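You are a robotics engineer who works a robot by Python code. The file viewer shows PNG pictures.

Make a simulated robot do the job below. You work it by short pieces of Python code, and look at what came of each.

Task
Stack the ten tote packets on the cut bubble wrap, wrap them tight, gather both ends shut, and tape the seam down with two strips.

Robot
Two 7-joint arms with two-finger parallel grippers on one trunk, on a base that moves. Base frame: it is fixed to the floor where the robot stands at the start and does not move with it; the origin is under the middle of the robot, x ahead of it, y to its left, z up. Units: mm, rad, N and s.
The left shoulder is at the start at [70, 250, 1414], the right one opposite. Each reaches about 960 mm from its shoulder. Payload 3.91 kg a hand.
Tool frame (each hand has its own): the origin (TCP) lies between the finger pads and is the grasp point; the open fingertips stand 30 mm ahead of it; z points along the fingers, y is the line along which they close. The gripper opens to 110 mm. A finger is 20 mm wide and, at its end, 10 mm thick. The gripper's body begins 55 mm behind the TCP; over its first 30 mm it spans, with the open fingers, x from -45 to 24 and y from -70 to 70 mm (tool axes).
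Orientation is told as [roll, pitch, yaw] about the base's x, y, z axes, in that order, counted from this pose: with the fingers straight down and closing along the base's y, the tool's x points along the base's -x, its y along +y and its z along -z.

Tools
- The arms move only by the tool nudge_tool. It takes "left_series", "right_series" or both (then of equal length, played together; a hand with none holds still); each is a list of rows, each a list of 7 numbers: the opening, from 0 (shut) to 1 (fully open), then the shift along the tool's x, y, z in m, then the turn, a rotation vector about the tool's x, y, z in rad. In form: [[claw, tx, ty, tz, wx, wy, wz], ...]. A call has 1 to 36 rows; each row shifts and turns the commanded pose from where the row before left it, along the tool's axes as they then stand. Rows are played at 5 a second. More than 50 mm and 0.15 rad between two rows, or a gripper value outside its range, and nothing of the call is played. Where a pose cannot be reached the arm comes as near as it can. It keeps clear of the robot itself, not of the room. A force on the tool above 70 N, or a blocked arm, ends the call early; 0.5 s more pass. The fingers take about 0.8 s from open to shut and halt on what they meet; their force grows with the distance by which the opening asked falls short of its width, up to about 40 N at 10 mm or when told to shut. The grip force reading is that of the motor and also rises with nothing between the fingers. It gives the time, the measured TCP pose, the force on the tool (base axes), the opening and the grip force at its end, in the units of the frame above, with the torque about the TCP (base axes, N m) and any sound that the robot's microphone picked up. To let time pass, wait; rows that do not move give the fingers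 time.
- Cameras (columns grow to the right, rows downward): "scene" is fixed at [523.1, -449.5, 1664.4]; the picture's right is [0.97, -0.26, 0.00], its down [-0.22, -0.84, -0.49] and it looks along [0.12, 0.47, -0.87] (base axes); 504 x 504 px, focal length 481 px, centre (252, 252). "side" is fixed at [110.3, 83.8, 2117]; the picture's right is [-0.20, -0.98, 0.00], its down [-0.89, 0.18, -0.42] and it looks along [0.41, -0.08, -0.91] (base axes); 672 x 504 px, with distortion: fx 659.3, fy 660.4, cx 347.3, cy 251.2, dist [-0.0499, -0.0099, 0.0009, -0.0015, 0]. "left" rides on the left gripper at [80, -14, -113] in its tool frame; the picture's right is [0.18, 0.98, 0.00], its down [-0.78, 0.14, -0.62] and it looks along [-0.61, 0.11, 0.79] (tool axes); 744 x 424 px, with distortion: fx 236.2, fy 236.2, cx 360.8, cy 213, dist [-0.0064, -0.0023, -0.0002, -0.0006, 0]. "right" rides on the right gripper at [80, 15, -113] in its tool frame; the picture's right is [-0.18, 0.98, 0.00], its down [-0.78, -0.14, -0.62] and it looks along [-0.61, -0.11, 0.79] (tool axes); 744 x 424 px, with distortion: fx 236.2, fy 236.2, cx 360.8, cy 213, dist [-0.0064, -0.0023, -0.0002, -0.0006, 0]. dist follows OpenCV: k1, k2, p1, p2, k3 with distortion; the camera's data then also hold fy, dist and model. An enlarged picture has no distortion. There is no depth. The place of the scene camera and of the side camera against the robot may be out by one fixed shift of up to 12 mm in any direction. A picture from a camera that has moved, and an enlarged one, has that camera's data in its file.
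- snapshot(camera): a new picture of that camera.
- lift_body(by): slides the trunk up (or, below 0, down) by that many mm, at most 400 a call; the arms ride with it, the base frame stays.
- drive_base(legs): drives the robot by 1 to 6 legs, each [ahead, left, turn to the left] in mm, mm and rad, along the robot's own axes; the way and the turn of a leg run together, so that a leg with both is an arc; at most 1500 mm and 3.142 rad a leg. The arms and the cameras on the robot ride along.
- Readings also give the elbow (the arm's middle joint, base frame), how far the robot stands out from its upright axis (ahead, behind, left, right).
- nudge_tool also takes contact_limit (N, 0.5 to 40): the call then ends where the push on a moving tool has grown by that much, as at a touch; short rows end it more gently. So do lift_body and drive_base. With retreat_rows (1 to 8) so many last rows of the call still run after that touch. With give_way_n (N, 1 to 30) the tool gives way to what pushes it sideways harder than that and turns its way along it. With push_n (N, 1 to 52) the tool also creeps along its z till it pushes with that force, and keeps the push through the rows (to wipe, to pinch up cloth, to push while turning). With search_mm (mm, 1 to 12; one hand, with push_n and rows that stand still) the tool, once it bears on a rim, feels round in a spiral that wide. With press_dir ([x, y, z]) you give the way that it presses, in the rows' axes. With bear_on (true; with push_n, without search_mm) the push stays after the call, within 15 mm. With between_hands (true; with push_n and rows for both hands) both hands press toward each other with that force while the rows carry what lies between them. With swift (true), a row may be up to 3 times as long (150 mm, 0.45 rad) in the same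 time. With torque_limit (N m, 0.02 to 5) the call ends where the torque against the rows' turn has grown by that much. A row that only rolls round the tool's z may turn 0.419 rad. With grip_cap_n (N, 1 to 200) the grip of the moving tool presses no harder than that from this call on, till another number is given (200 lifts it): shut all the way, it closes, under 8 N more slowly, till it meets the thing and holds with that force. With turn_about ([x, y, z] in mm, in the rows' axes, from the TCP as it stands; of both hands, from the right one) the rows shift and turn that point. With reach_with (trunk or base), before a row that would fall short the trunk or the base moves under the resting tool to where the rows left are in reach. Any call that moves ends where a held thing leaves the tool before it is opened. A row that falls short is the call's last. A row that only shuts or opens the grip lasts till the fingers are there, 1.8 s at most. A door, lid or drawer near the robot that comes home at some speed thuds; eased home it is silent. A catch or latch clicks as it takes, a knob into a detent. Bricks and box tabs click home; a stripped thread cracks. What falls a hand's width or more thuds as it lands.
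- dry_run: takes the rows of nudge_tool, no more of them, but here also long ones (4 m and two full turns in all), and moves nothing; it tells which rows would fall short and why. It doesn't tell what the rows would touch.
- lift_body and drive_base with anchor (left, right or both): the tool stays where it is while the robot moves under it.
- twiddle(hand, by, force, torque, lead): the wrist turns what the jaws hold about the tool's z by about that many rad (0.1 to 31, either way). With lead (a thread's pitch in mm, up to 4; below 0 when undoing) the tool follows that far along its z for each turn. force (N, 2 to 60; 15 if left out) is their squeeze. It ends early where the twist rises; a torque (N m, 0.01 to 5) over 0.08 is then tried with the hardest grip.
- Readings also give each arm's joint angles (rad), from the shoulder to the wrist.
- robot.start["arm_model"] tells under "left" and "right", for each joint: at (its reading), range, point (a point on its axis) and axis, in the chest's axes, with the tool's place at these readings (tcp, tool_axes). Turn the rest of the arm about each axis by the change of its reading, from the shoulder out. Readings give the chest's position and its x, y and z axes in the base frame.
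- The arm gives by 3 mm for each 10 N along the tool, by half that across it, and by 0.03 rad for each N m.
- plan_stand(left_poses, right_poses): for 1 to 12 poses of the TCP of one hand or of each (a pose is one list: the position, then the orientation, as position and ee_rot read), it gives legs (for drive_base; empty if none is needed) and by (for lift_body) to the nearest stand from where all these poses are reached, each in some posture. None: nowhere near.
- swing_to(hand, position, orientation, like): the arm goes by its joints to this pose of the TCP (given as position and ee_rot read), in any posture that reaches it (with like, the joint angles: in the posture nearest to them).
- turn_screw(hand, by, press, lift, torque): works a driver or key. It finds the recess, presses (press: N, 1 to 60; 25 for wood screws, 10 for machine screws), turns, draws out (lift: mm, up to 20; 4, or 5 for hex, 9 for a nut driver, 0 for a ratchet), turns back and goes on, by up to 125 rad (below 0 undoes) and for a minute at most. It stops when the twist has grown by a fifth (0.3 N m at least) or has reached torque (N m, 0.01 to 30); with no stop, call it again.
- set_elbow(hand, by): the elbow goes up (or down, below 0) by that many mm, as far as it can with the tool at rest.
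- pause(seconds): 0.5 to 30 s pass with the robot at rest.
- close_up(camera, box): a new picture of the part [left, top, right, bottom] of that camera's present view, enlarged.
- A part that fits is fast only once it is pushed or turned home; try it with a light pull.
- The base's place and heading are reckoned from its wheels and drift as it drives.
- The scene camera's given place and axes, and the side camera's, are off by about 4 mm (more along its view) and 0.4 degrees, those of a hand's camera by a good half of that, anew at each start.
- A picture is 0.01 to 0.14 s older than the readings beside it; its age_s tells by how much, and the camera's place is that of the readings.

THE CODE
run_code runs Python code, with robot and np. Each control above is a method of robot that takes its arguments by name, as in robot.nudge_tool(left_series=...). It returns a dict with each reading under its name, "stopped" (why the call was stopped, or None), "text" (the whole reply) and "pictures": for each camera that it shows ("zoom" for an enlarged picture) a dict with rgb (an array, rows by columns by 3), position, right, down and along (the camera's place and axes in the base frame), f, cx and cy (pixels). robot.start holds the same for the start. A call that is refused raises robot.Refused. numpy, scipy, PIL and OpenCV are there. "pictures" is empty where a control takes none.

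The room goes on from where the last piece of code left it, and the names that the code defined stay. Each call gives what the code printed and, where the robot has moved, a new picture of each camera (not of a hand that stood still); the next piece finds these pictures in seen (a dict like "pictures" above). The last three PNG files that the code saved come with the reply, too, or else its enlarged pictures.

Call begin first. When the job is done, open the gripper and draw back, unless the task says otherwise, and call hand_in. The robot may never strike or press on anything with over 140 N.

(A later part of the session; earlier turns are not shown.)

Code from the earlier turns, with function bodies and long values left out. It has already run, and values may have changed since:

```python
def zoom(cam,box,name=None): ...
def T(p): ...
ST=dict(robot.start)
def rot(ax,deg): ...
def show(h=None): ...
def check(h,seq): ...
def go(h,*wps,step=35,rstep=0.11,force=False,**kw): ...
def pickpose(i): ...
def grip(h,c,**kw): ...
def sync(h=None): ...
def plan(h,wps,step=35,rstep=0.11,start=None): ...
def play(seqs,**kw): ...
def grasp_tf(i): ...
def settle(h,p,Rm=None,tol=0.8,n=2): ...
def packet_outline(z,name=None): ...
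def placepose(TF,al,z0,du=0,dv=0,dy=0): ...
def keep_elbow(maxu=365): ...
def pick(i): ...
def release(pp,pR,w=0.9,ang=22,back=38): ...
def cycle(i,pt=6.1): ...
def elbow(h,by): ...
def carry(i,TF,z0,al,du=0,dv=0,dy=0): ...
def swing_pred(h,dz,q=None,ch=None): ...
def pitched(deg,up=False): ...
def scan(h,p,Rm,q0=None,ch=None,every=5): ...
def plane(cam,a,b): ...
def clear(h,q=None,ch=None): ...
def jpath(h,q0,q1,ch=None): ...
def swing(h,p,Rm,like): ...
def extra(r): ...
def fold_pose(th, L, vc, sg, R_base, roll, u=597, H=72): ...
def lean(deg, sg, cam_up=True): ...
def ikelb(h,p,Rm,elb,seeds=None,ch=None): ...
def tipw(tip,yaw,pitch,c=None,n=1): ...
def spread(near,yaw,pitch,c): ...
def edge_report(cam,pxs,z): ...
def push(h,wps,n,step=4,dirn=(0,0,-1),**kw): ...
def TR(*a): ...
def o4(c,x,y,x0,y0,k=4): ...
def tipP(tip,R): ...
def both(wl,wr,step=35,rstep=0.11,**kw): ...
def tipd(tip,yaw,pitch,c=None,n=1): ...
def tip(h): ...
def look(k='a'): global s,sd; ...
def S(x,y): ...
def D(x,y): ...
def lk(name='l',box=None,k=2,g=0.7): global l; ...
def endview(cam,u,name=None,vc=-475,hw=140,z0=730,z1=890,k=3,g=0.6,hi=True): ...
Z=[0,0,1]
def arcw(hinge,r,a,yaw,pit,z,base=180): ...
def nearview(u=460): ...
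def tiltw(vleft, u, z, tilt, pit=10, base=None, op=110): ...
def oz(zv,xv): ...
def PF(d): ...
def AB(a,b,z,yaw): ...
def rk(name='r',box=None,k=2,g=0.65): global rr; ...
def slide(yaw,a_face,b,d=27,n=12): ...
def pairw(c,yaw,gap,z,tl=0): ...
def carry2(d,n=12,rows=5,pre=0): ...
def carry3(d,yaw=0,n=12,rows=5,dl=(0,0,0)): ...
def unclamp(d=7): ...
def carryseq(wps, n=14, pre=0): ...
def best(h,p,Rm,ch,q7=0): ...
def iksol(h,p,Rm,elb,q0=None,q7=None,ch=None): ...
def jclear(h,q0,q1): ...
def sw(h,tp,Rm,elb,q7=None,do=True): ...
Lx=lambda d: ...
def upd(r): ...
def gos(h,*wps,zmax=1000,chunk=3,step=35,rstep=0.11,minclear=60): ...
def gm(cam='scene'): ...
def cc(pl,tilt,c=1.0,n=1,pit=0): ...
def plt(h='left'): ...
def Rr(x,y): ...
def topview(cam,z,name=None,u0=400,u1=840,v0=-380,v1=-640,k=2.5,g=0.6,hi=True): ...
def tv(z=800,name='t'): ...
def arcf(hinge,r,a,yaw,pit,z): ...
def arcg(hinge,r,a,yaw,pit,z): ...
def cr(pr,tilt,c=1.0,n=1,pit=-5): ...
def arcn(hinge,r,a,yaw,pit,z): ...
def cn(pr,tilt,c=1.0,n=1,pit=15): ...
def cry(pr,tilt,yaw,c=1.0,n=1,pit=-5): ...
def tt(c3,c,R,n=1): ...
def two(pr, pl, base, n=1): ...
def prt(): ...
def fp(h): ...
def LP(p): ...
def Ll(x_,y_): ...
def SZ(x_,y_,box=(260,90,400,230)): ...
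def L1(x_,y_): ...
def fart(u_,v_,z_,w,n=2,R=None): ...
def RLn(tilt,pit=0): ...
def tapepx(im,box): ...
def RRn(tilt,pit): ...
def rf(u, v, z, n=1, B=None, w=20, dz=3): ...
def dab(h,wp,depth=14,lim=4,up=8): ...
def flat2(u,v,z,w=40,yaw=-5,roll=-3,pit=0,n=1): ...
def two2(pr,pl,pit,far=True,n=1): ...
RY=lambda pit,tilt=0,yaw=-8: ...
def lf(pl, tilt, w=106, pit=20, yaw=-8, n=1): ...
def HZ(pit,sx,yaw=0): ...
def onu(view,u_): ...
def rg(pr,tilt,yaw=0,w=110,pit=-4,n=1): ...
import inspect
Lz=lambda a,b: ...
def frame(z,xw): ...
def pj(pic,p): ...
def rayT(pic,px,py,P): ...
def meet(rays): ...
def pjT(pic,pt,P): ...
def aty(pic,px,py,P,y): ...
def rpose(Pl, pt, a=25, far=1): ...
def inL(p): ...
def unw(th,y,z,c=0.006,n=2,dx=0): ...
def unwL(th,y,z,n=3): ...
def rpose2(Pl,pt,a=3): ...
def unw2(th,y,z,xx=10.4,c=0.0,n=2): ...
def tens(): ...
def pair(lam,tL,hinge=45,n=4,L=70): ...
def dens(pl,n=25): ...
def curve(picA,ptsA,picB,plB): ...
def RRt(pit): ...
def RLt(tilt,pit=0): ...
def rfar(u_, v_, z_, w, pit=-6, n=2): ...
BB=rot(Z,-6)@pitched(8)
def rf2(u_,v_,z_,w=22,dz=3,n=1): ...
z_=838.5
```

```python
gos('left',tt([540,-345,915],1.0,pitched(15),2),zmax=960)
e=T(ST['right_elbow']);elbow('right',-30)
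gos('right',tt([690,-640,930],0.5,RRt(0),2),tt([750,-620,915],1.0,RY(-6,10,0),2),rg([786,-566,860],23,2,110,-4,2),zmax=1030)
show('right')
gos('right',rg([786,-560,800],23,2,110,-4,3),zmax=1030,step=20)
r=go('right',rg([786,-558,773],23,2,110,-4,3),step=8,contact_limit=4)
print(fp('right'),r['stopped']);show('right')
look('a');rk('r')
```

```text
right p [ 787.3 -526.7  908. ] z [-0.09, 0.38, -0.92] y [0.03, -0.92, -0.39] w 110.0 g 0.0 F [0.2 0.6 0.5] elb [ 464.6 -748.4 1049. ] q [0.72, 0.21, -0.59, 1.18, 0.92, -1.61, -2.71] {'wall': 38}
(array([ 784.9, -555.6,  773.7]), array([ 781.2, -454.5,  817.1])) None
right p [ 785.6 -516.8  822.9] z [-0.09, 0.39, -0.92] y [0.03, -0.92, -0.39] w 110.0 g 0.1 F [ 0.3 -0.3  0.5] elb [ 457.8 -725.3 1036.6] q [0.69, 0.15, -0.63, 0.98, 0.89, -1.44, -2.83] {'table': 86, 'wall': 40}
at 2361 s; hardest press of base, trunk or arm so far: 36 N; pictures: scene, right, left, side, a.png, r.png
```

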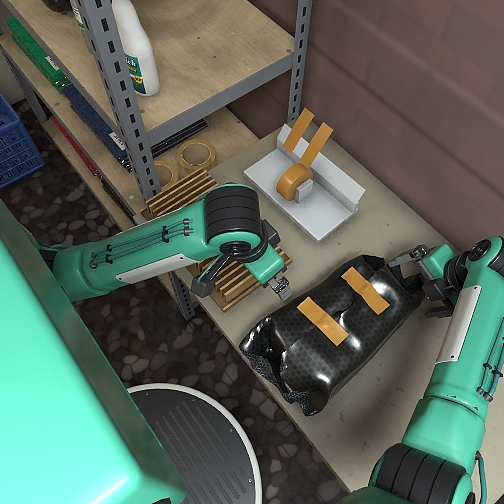

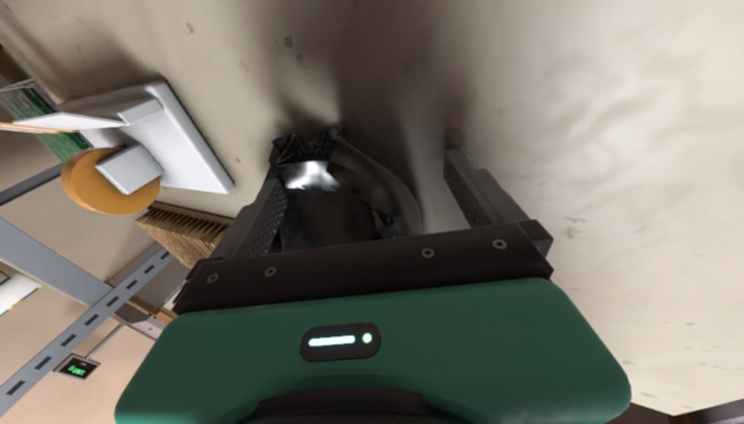

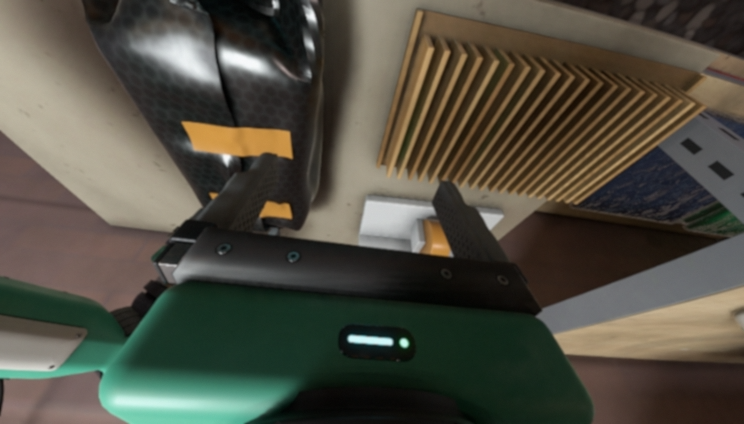

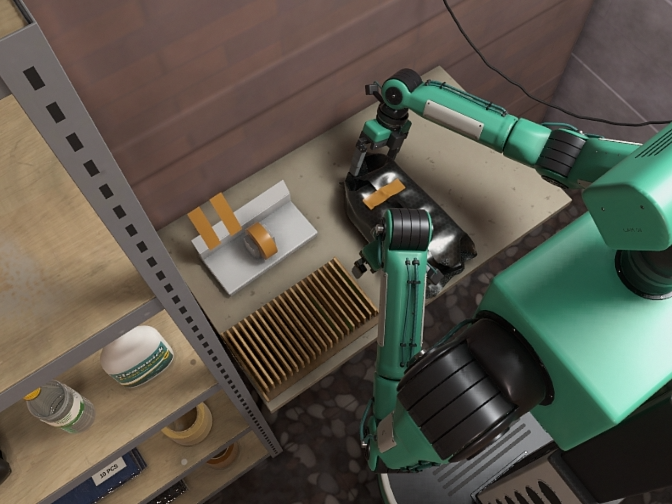

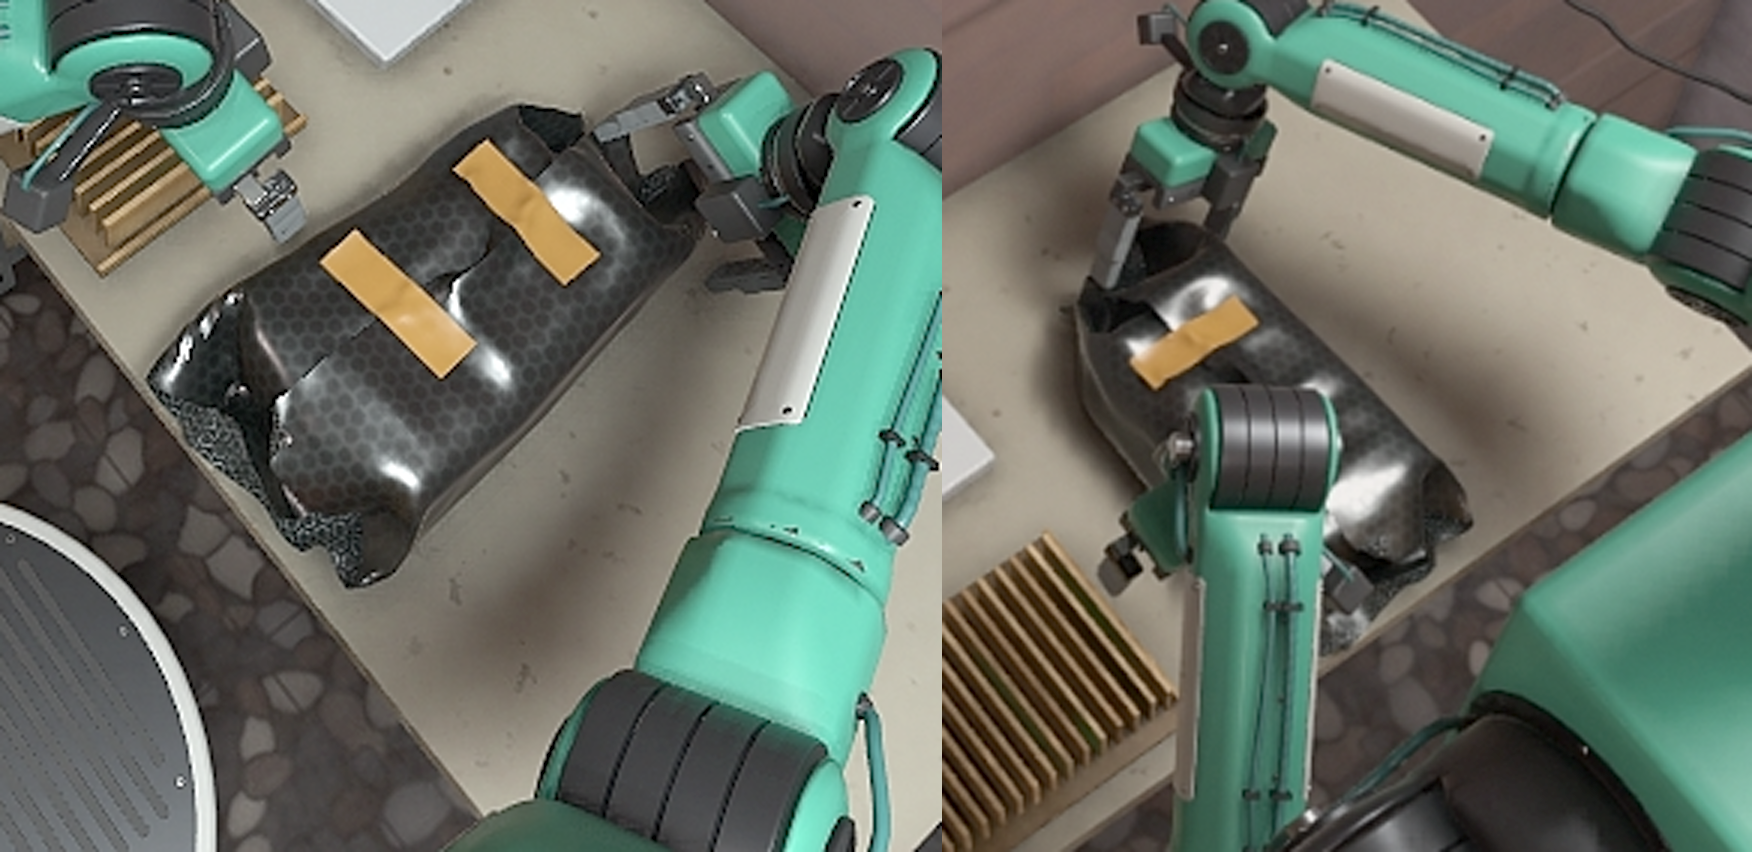

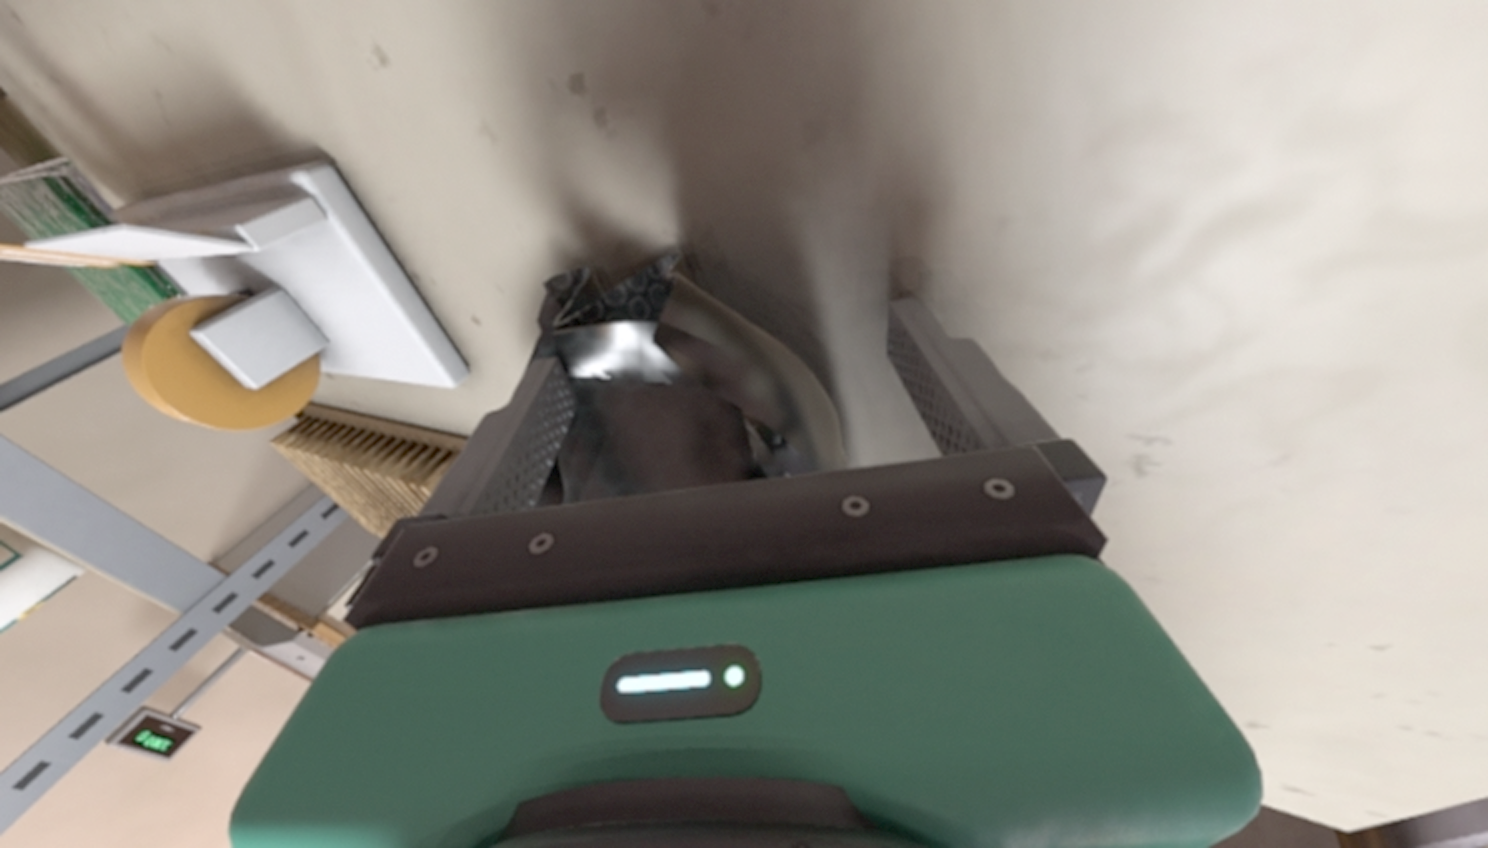

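```python
go('right',rg([786,-535,773],23,0,110,-4,3),rg([785,-510,772],20,0,110,-4,4),step=10)
print(fp('right'));show('right')
look('a');rk('r')
```

```text
(array([ 784. , -510.1,  772.2]), array([ 783.9, -406.6,  809.4]))
right p [ 785.9 -468.4  819. ] z [-0.07, 0.34, -0.94] y [0.0, -0.94, -0.34] w 110.0 g 0.1 F [ 0.5 -0.7 -0.7] elb [ 465.3 -691.4 1044.2] q [0.71, 0.07, -0.68, 0.94, 0.81, -1.41, -2.71] {'table': 88, 'wall': 42}
at 2363 s; hardest press of base, trunk or arm so far: 36 N; pictures: scene, right, side, a.png, r.png
```

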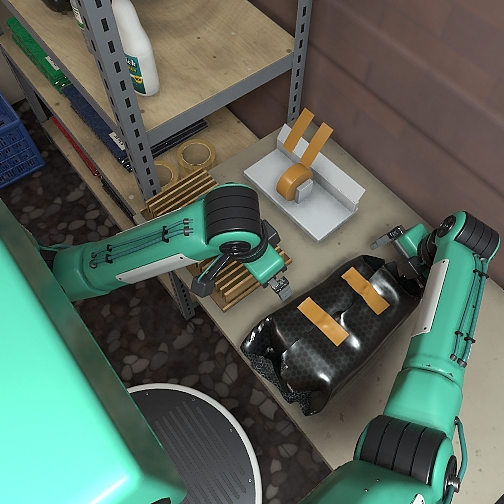

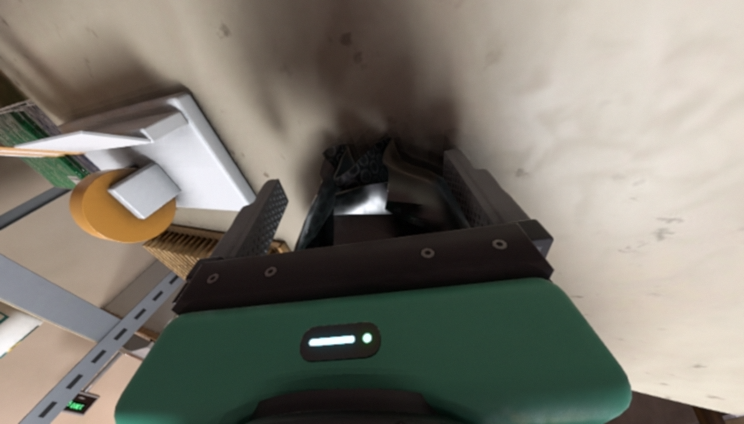

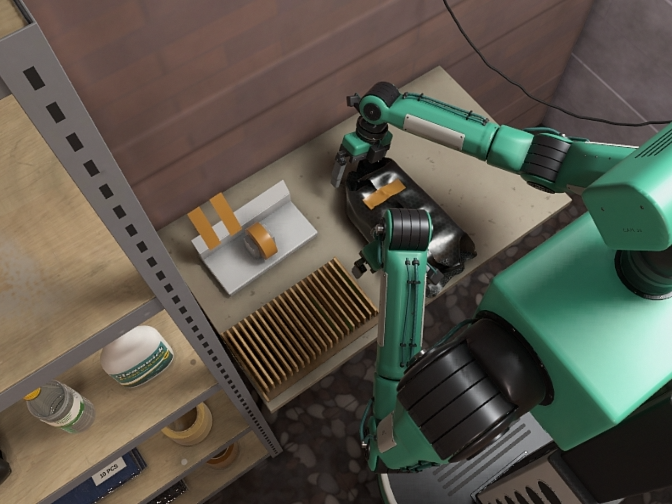

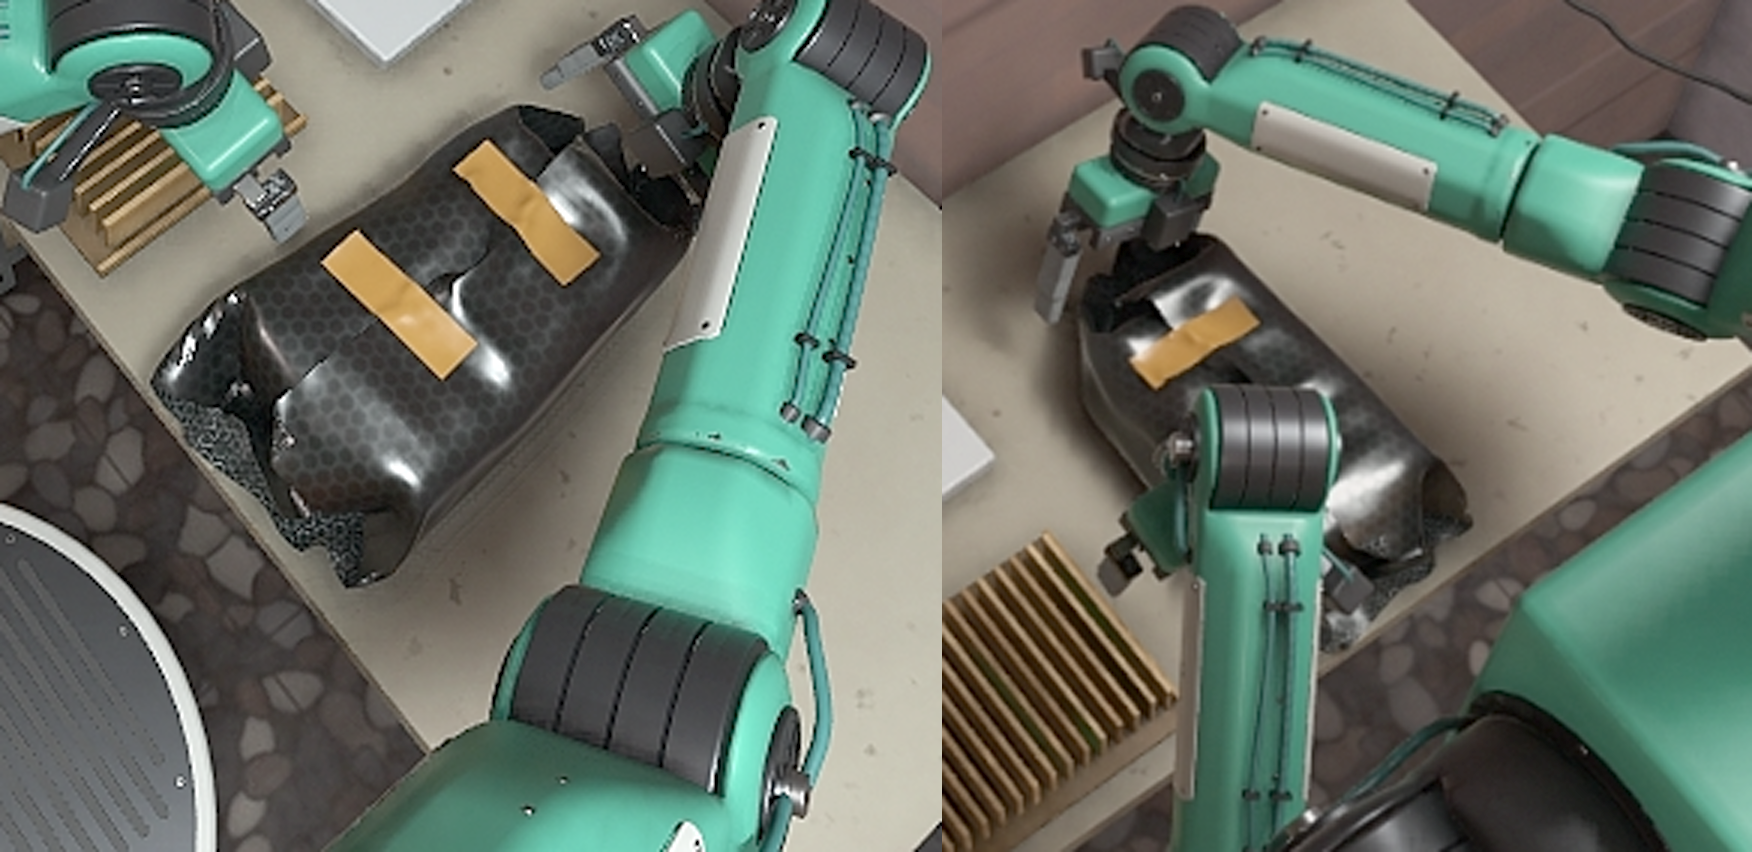

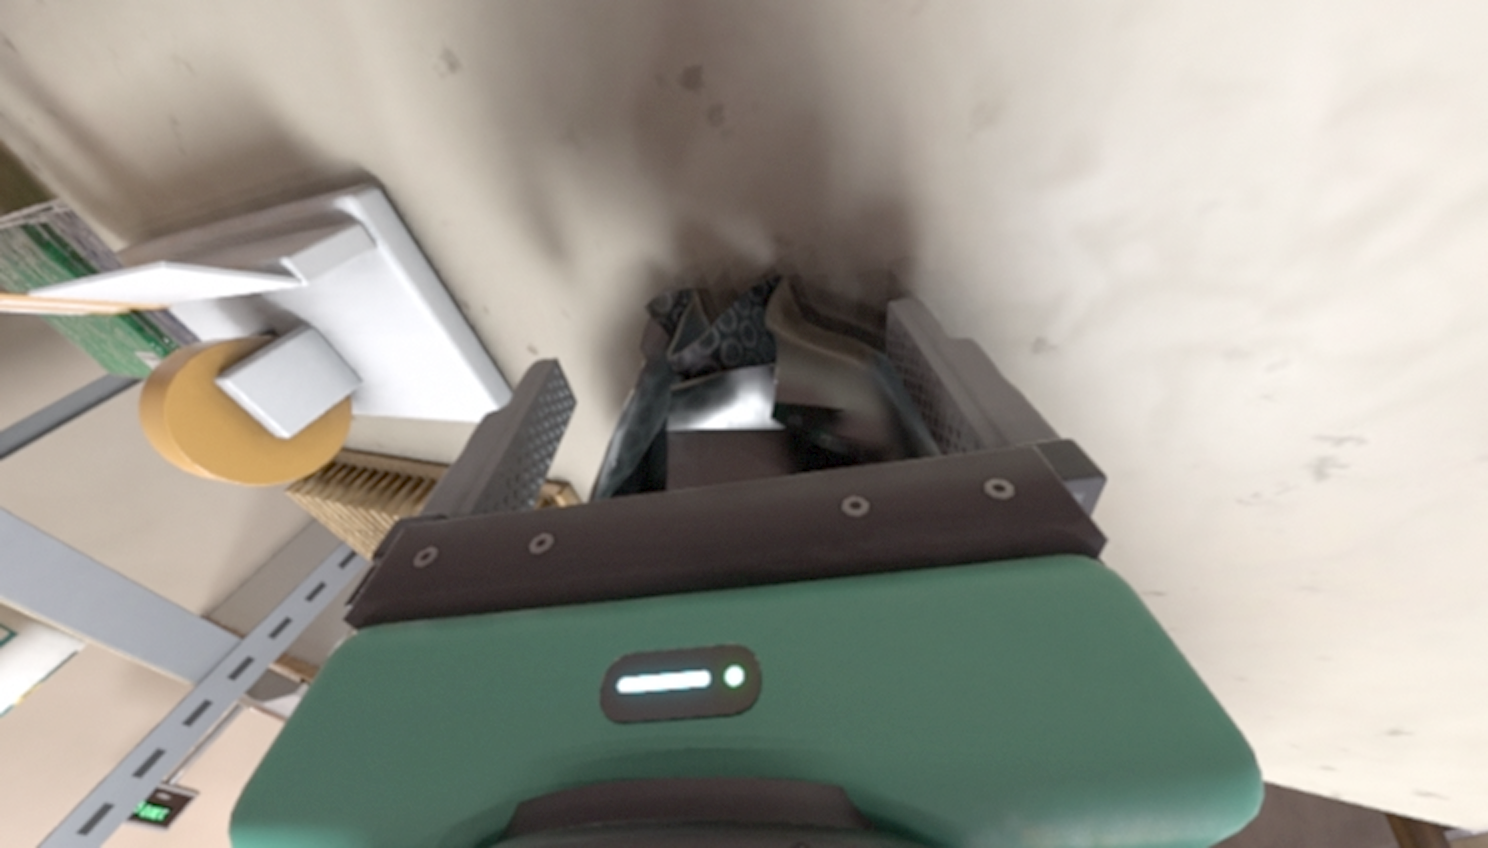

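```python
RF0=rot(Z,0)@PF(-3)
go('right',rg([784,-510,768],0,0,110,-4,4),step=12)
go('right',two2([782,-502,768],[781,-428,768],-4,True,3),two2([778,-488,768],[777,-448,768],-4,True,3),tt([774,-469,768],0,RF0,4),step=12)
grip('right',0.0);show('right')
look('a');rk('r')
```

```text
right p [ 775.8 -468.3  798.6] z [-0.05, -0.0, -1.0] y [-0.01, -1.0, 0.0] w 9.3 g 39.8 F [-1.6  0.9  1.3] elb [ 475.7 -670.7 1054.2] q [0.76, 0.01, -0.86, 0.87, 0.59, -1.48, -2.53] {'table': 89, 'wall': 53}
at 2368 s; hardest press of base, trunk or arm so far: 36 N; pictures: scene, right, side, a.png, r.png
```

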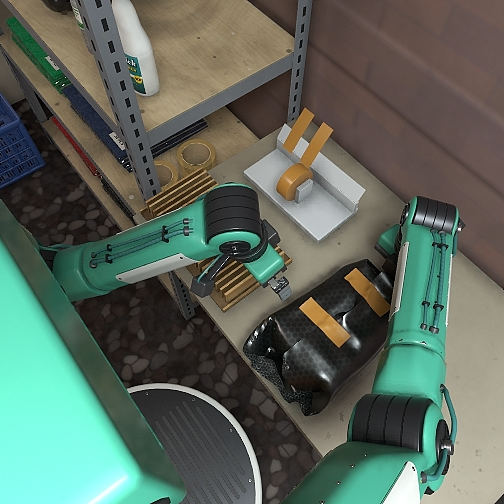

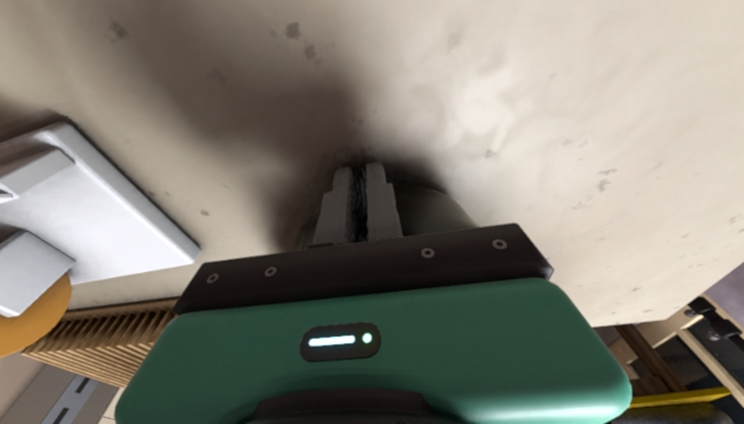

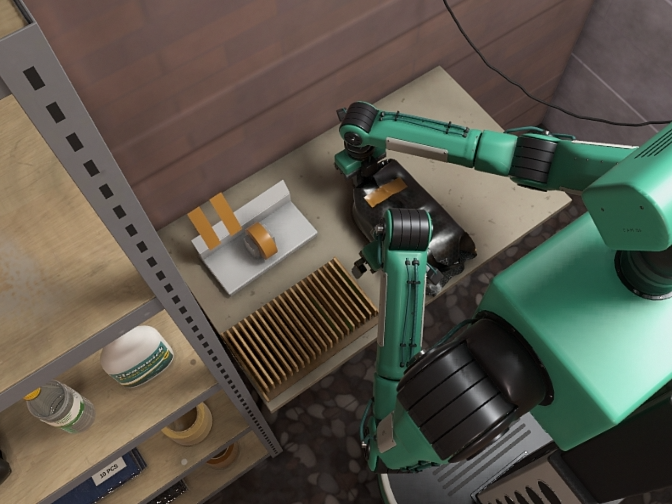

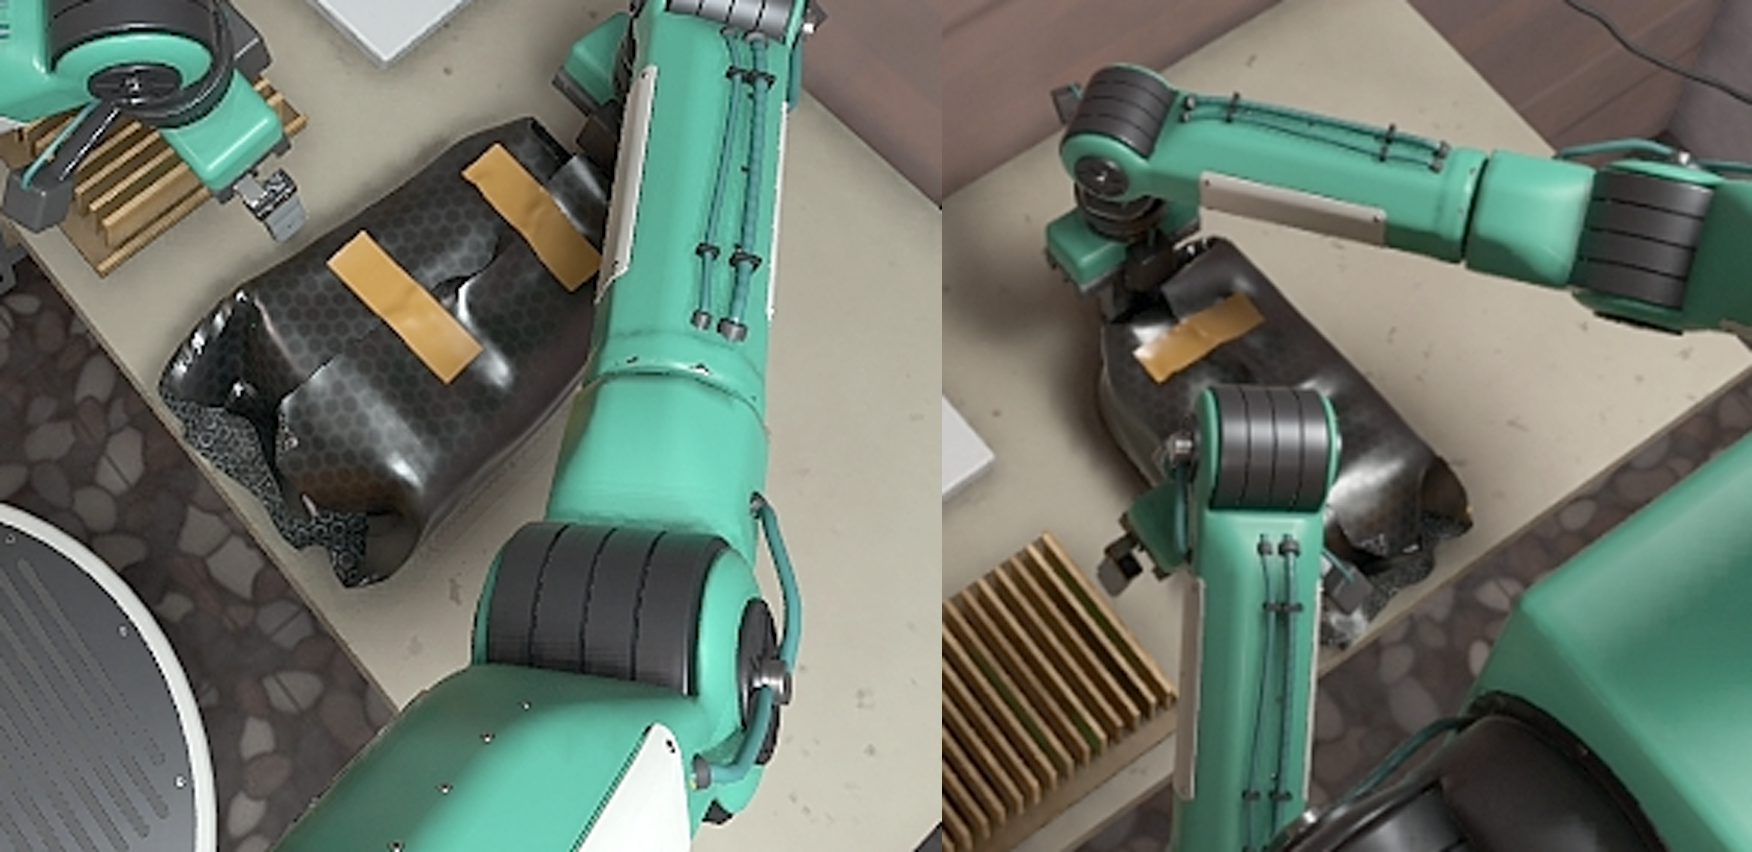

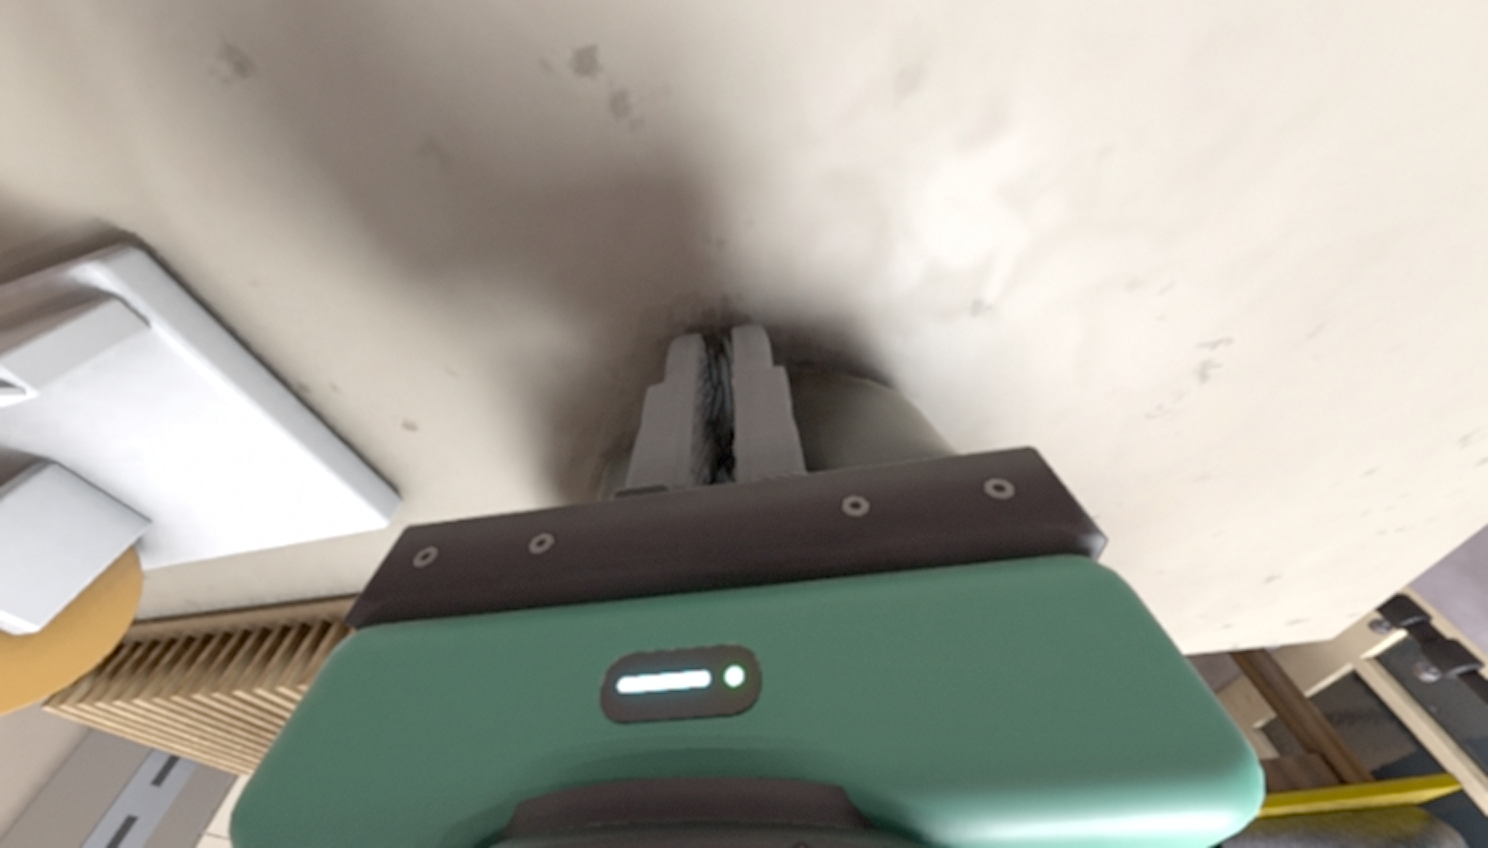

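```python
gos('left',lf([480,-360,880],20,110,15,0,2),lf([468,-374,820],28,110,15,0,2),zmax=960,step=25)
r=go('left',lf([468,-376,772],28,110,15,0,3),step=10,contact_limit=4)
print(fp('left'),r['stopped']);show('left')
look('a');lk('l')
```

```text
(array([ 464.7, -473.5,  823.3]), array([ 464.6, -376.3,  771.7])) None
left p [ 456.8 -411.3  823.1] z [0.26, -0.45, -0.85] y [-0.0, 0.88, -0.47] w 110.0 g 0.0 F [-0.8  0.5  0.5] elb [  88.7 -137.4  950.8] q [-0.32, 0.12, -0.53, 2.05, 0.22, -1.24, 0.57] {'table': 77}
at 2373 s; hardest press of base, trunk or arm so far: 36 N; pictures: scene, left, side, a.png, l.png
```

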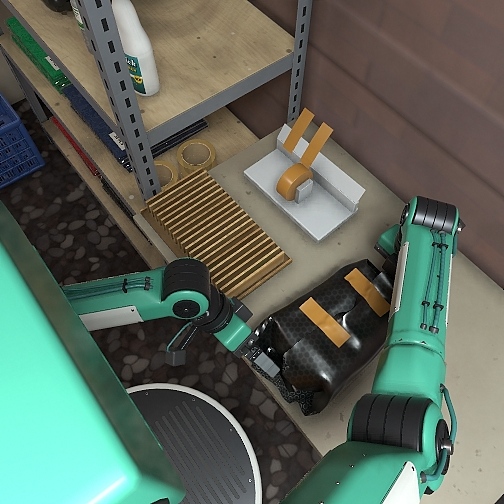

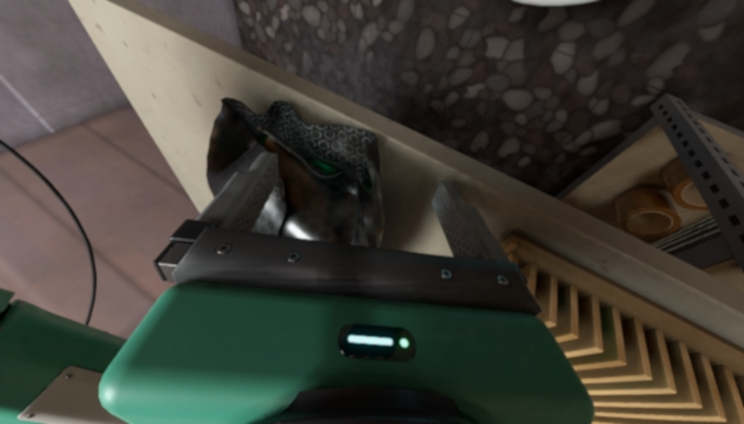

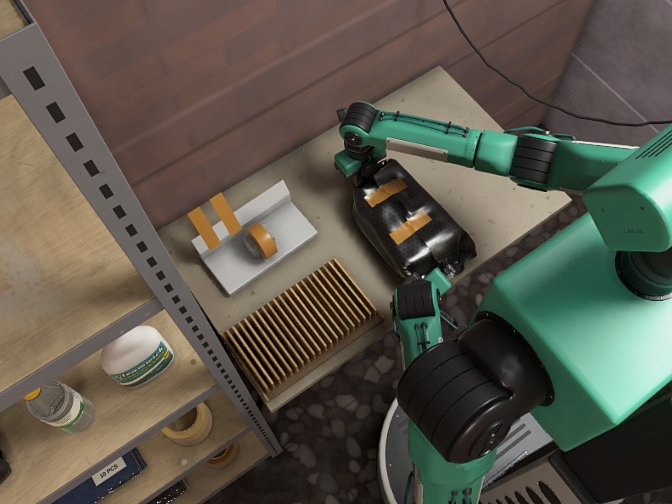

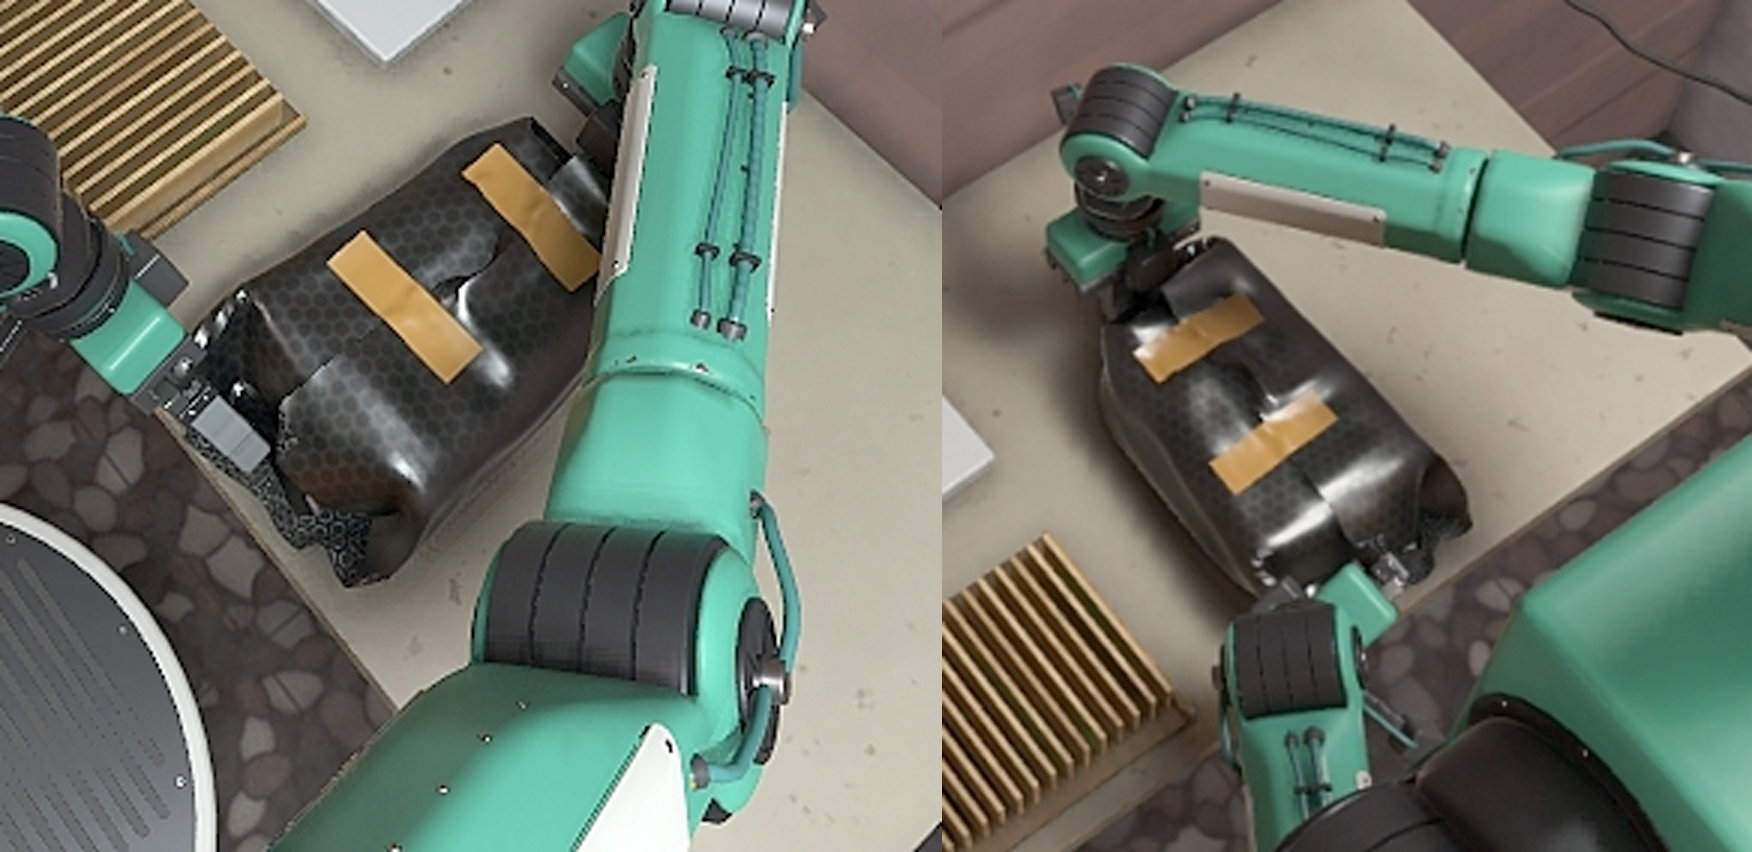

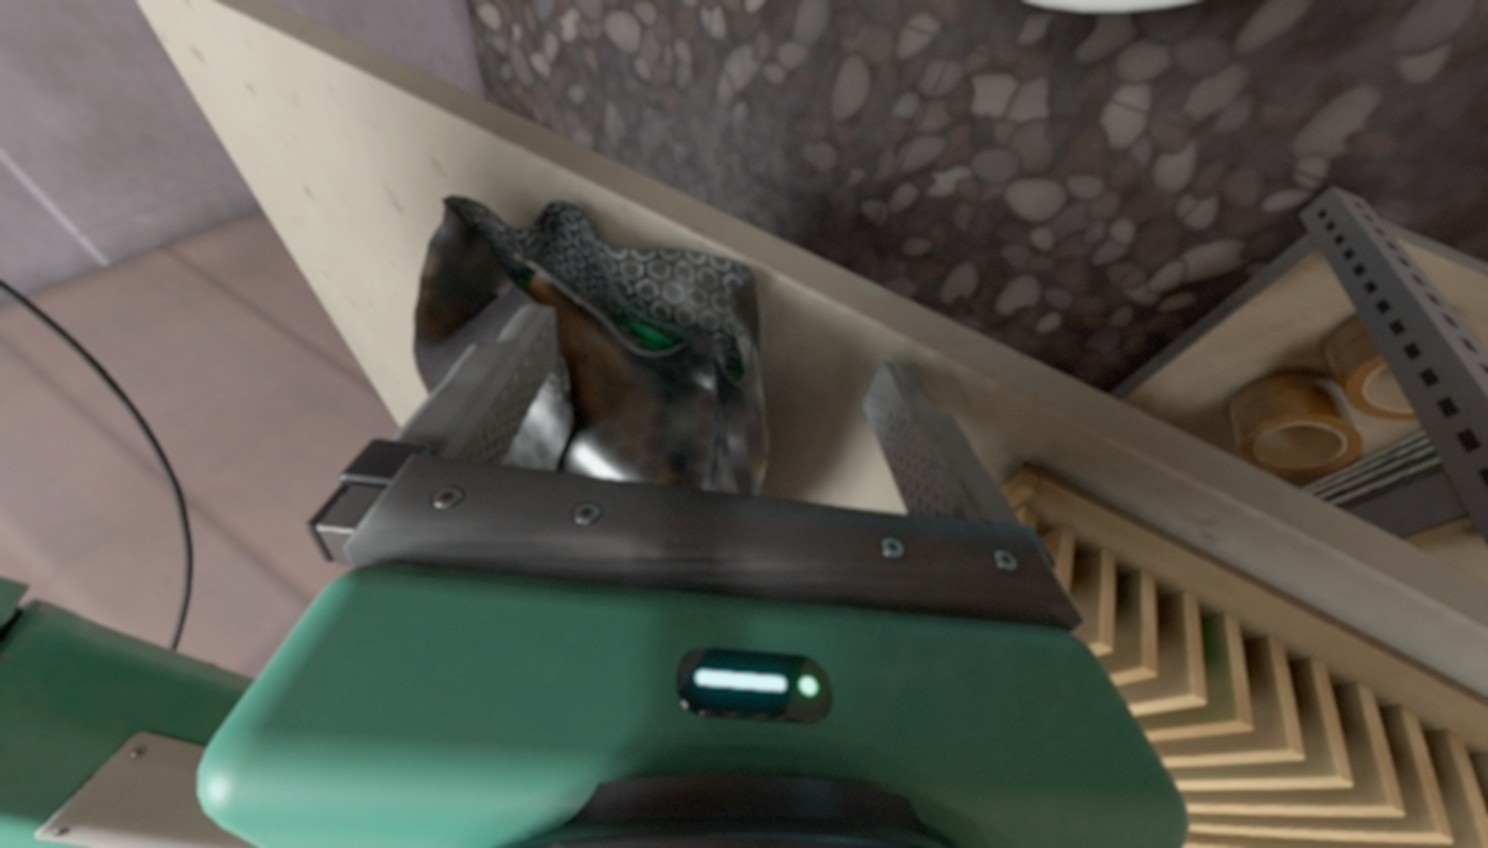

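```python
go('left',lf([468,-410,772],28,110,15,0,3),lf([474,-440,771],26,110,15,0,3),lf([478,-466,771],24,110,15,0,3),step=12)
print(fp('left'));show('left');show('right')
look('a');lk('l')
```

```text
(array([ 475. , -566.9,  817.6]), array([ 474.8, -466.5,  772.7]))
left p [ 467.1 -504.9  821.6] z [0.26, -0.39, -0.88] y [-0.0, 0.91, -0.41] w 110.0 g 0.2 F [-0.1 -0.1  0. ] elb [ 116.7 -217.8  943.5] q [-0.24, -0.07, -0.66, 1.9, -0.02, -1.28, 0.65] {'table': 79}
right p [ 775.7 -468.7  798.6] z [-0.05, 0.0, -1.0] y [-0.01, -1.0, 0.0] w 9.3 g 39.6 F [-0.1  0.9 -0.3] elb [ 479.1 -667.1 1056.4] q [0.76, 0.01, -0.86, 0.87, 0.59, -1.48, -2.54] {'table': 87, 'wall': 53}
at 2376 s; hardest press of base, trunk or arm so far: 36 N; pictures: scene, left, side, a.png, l.png
```

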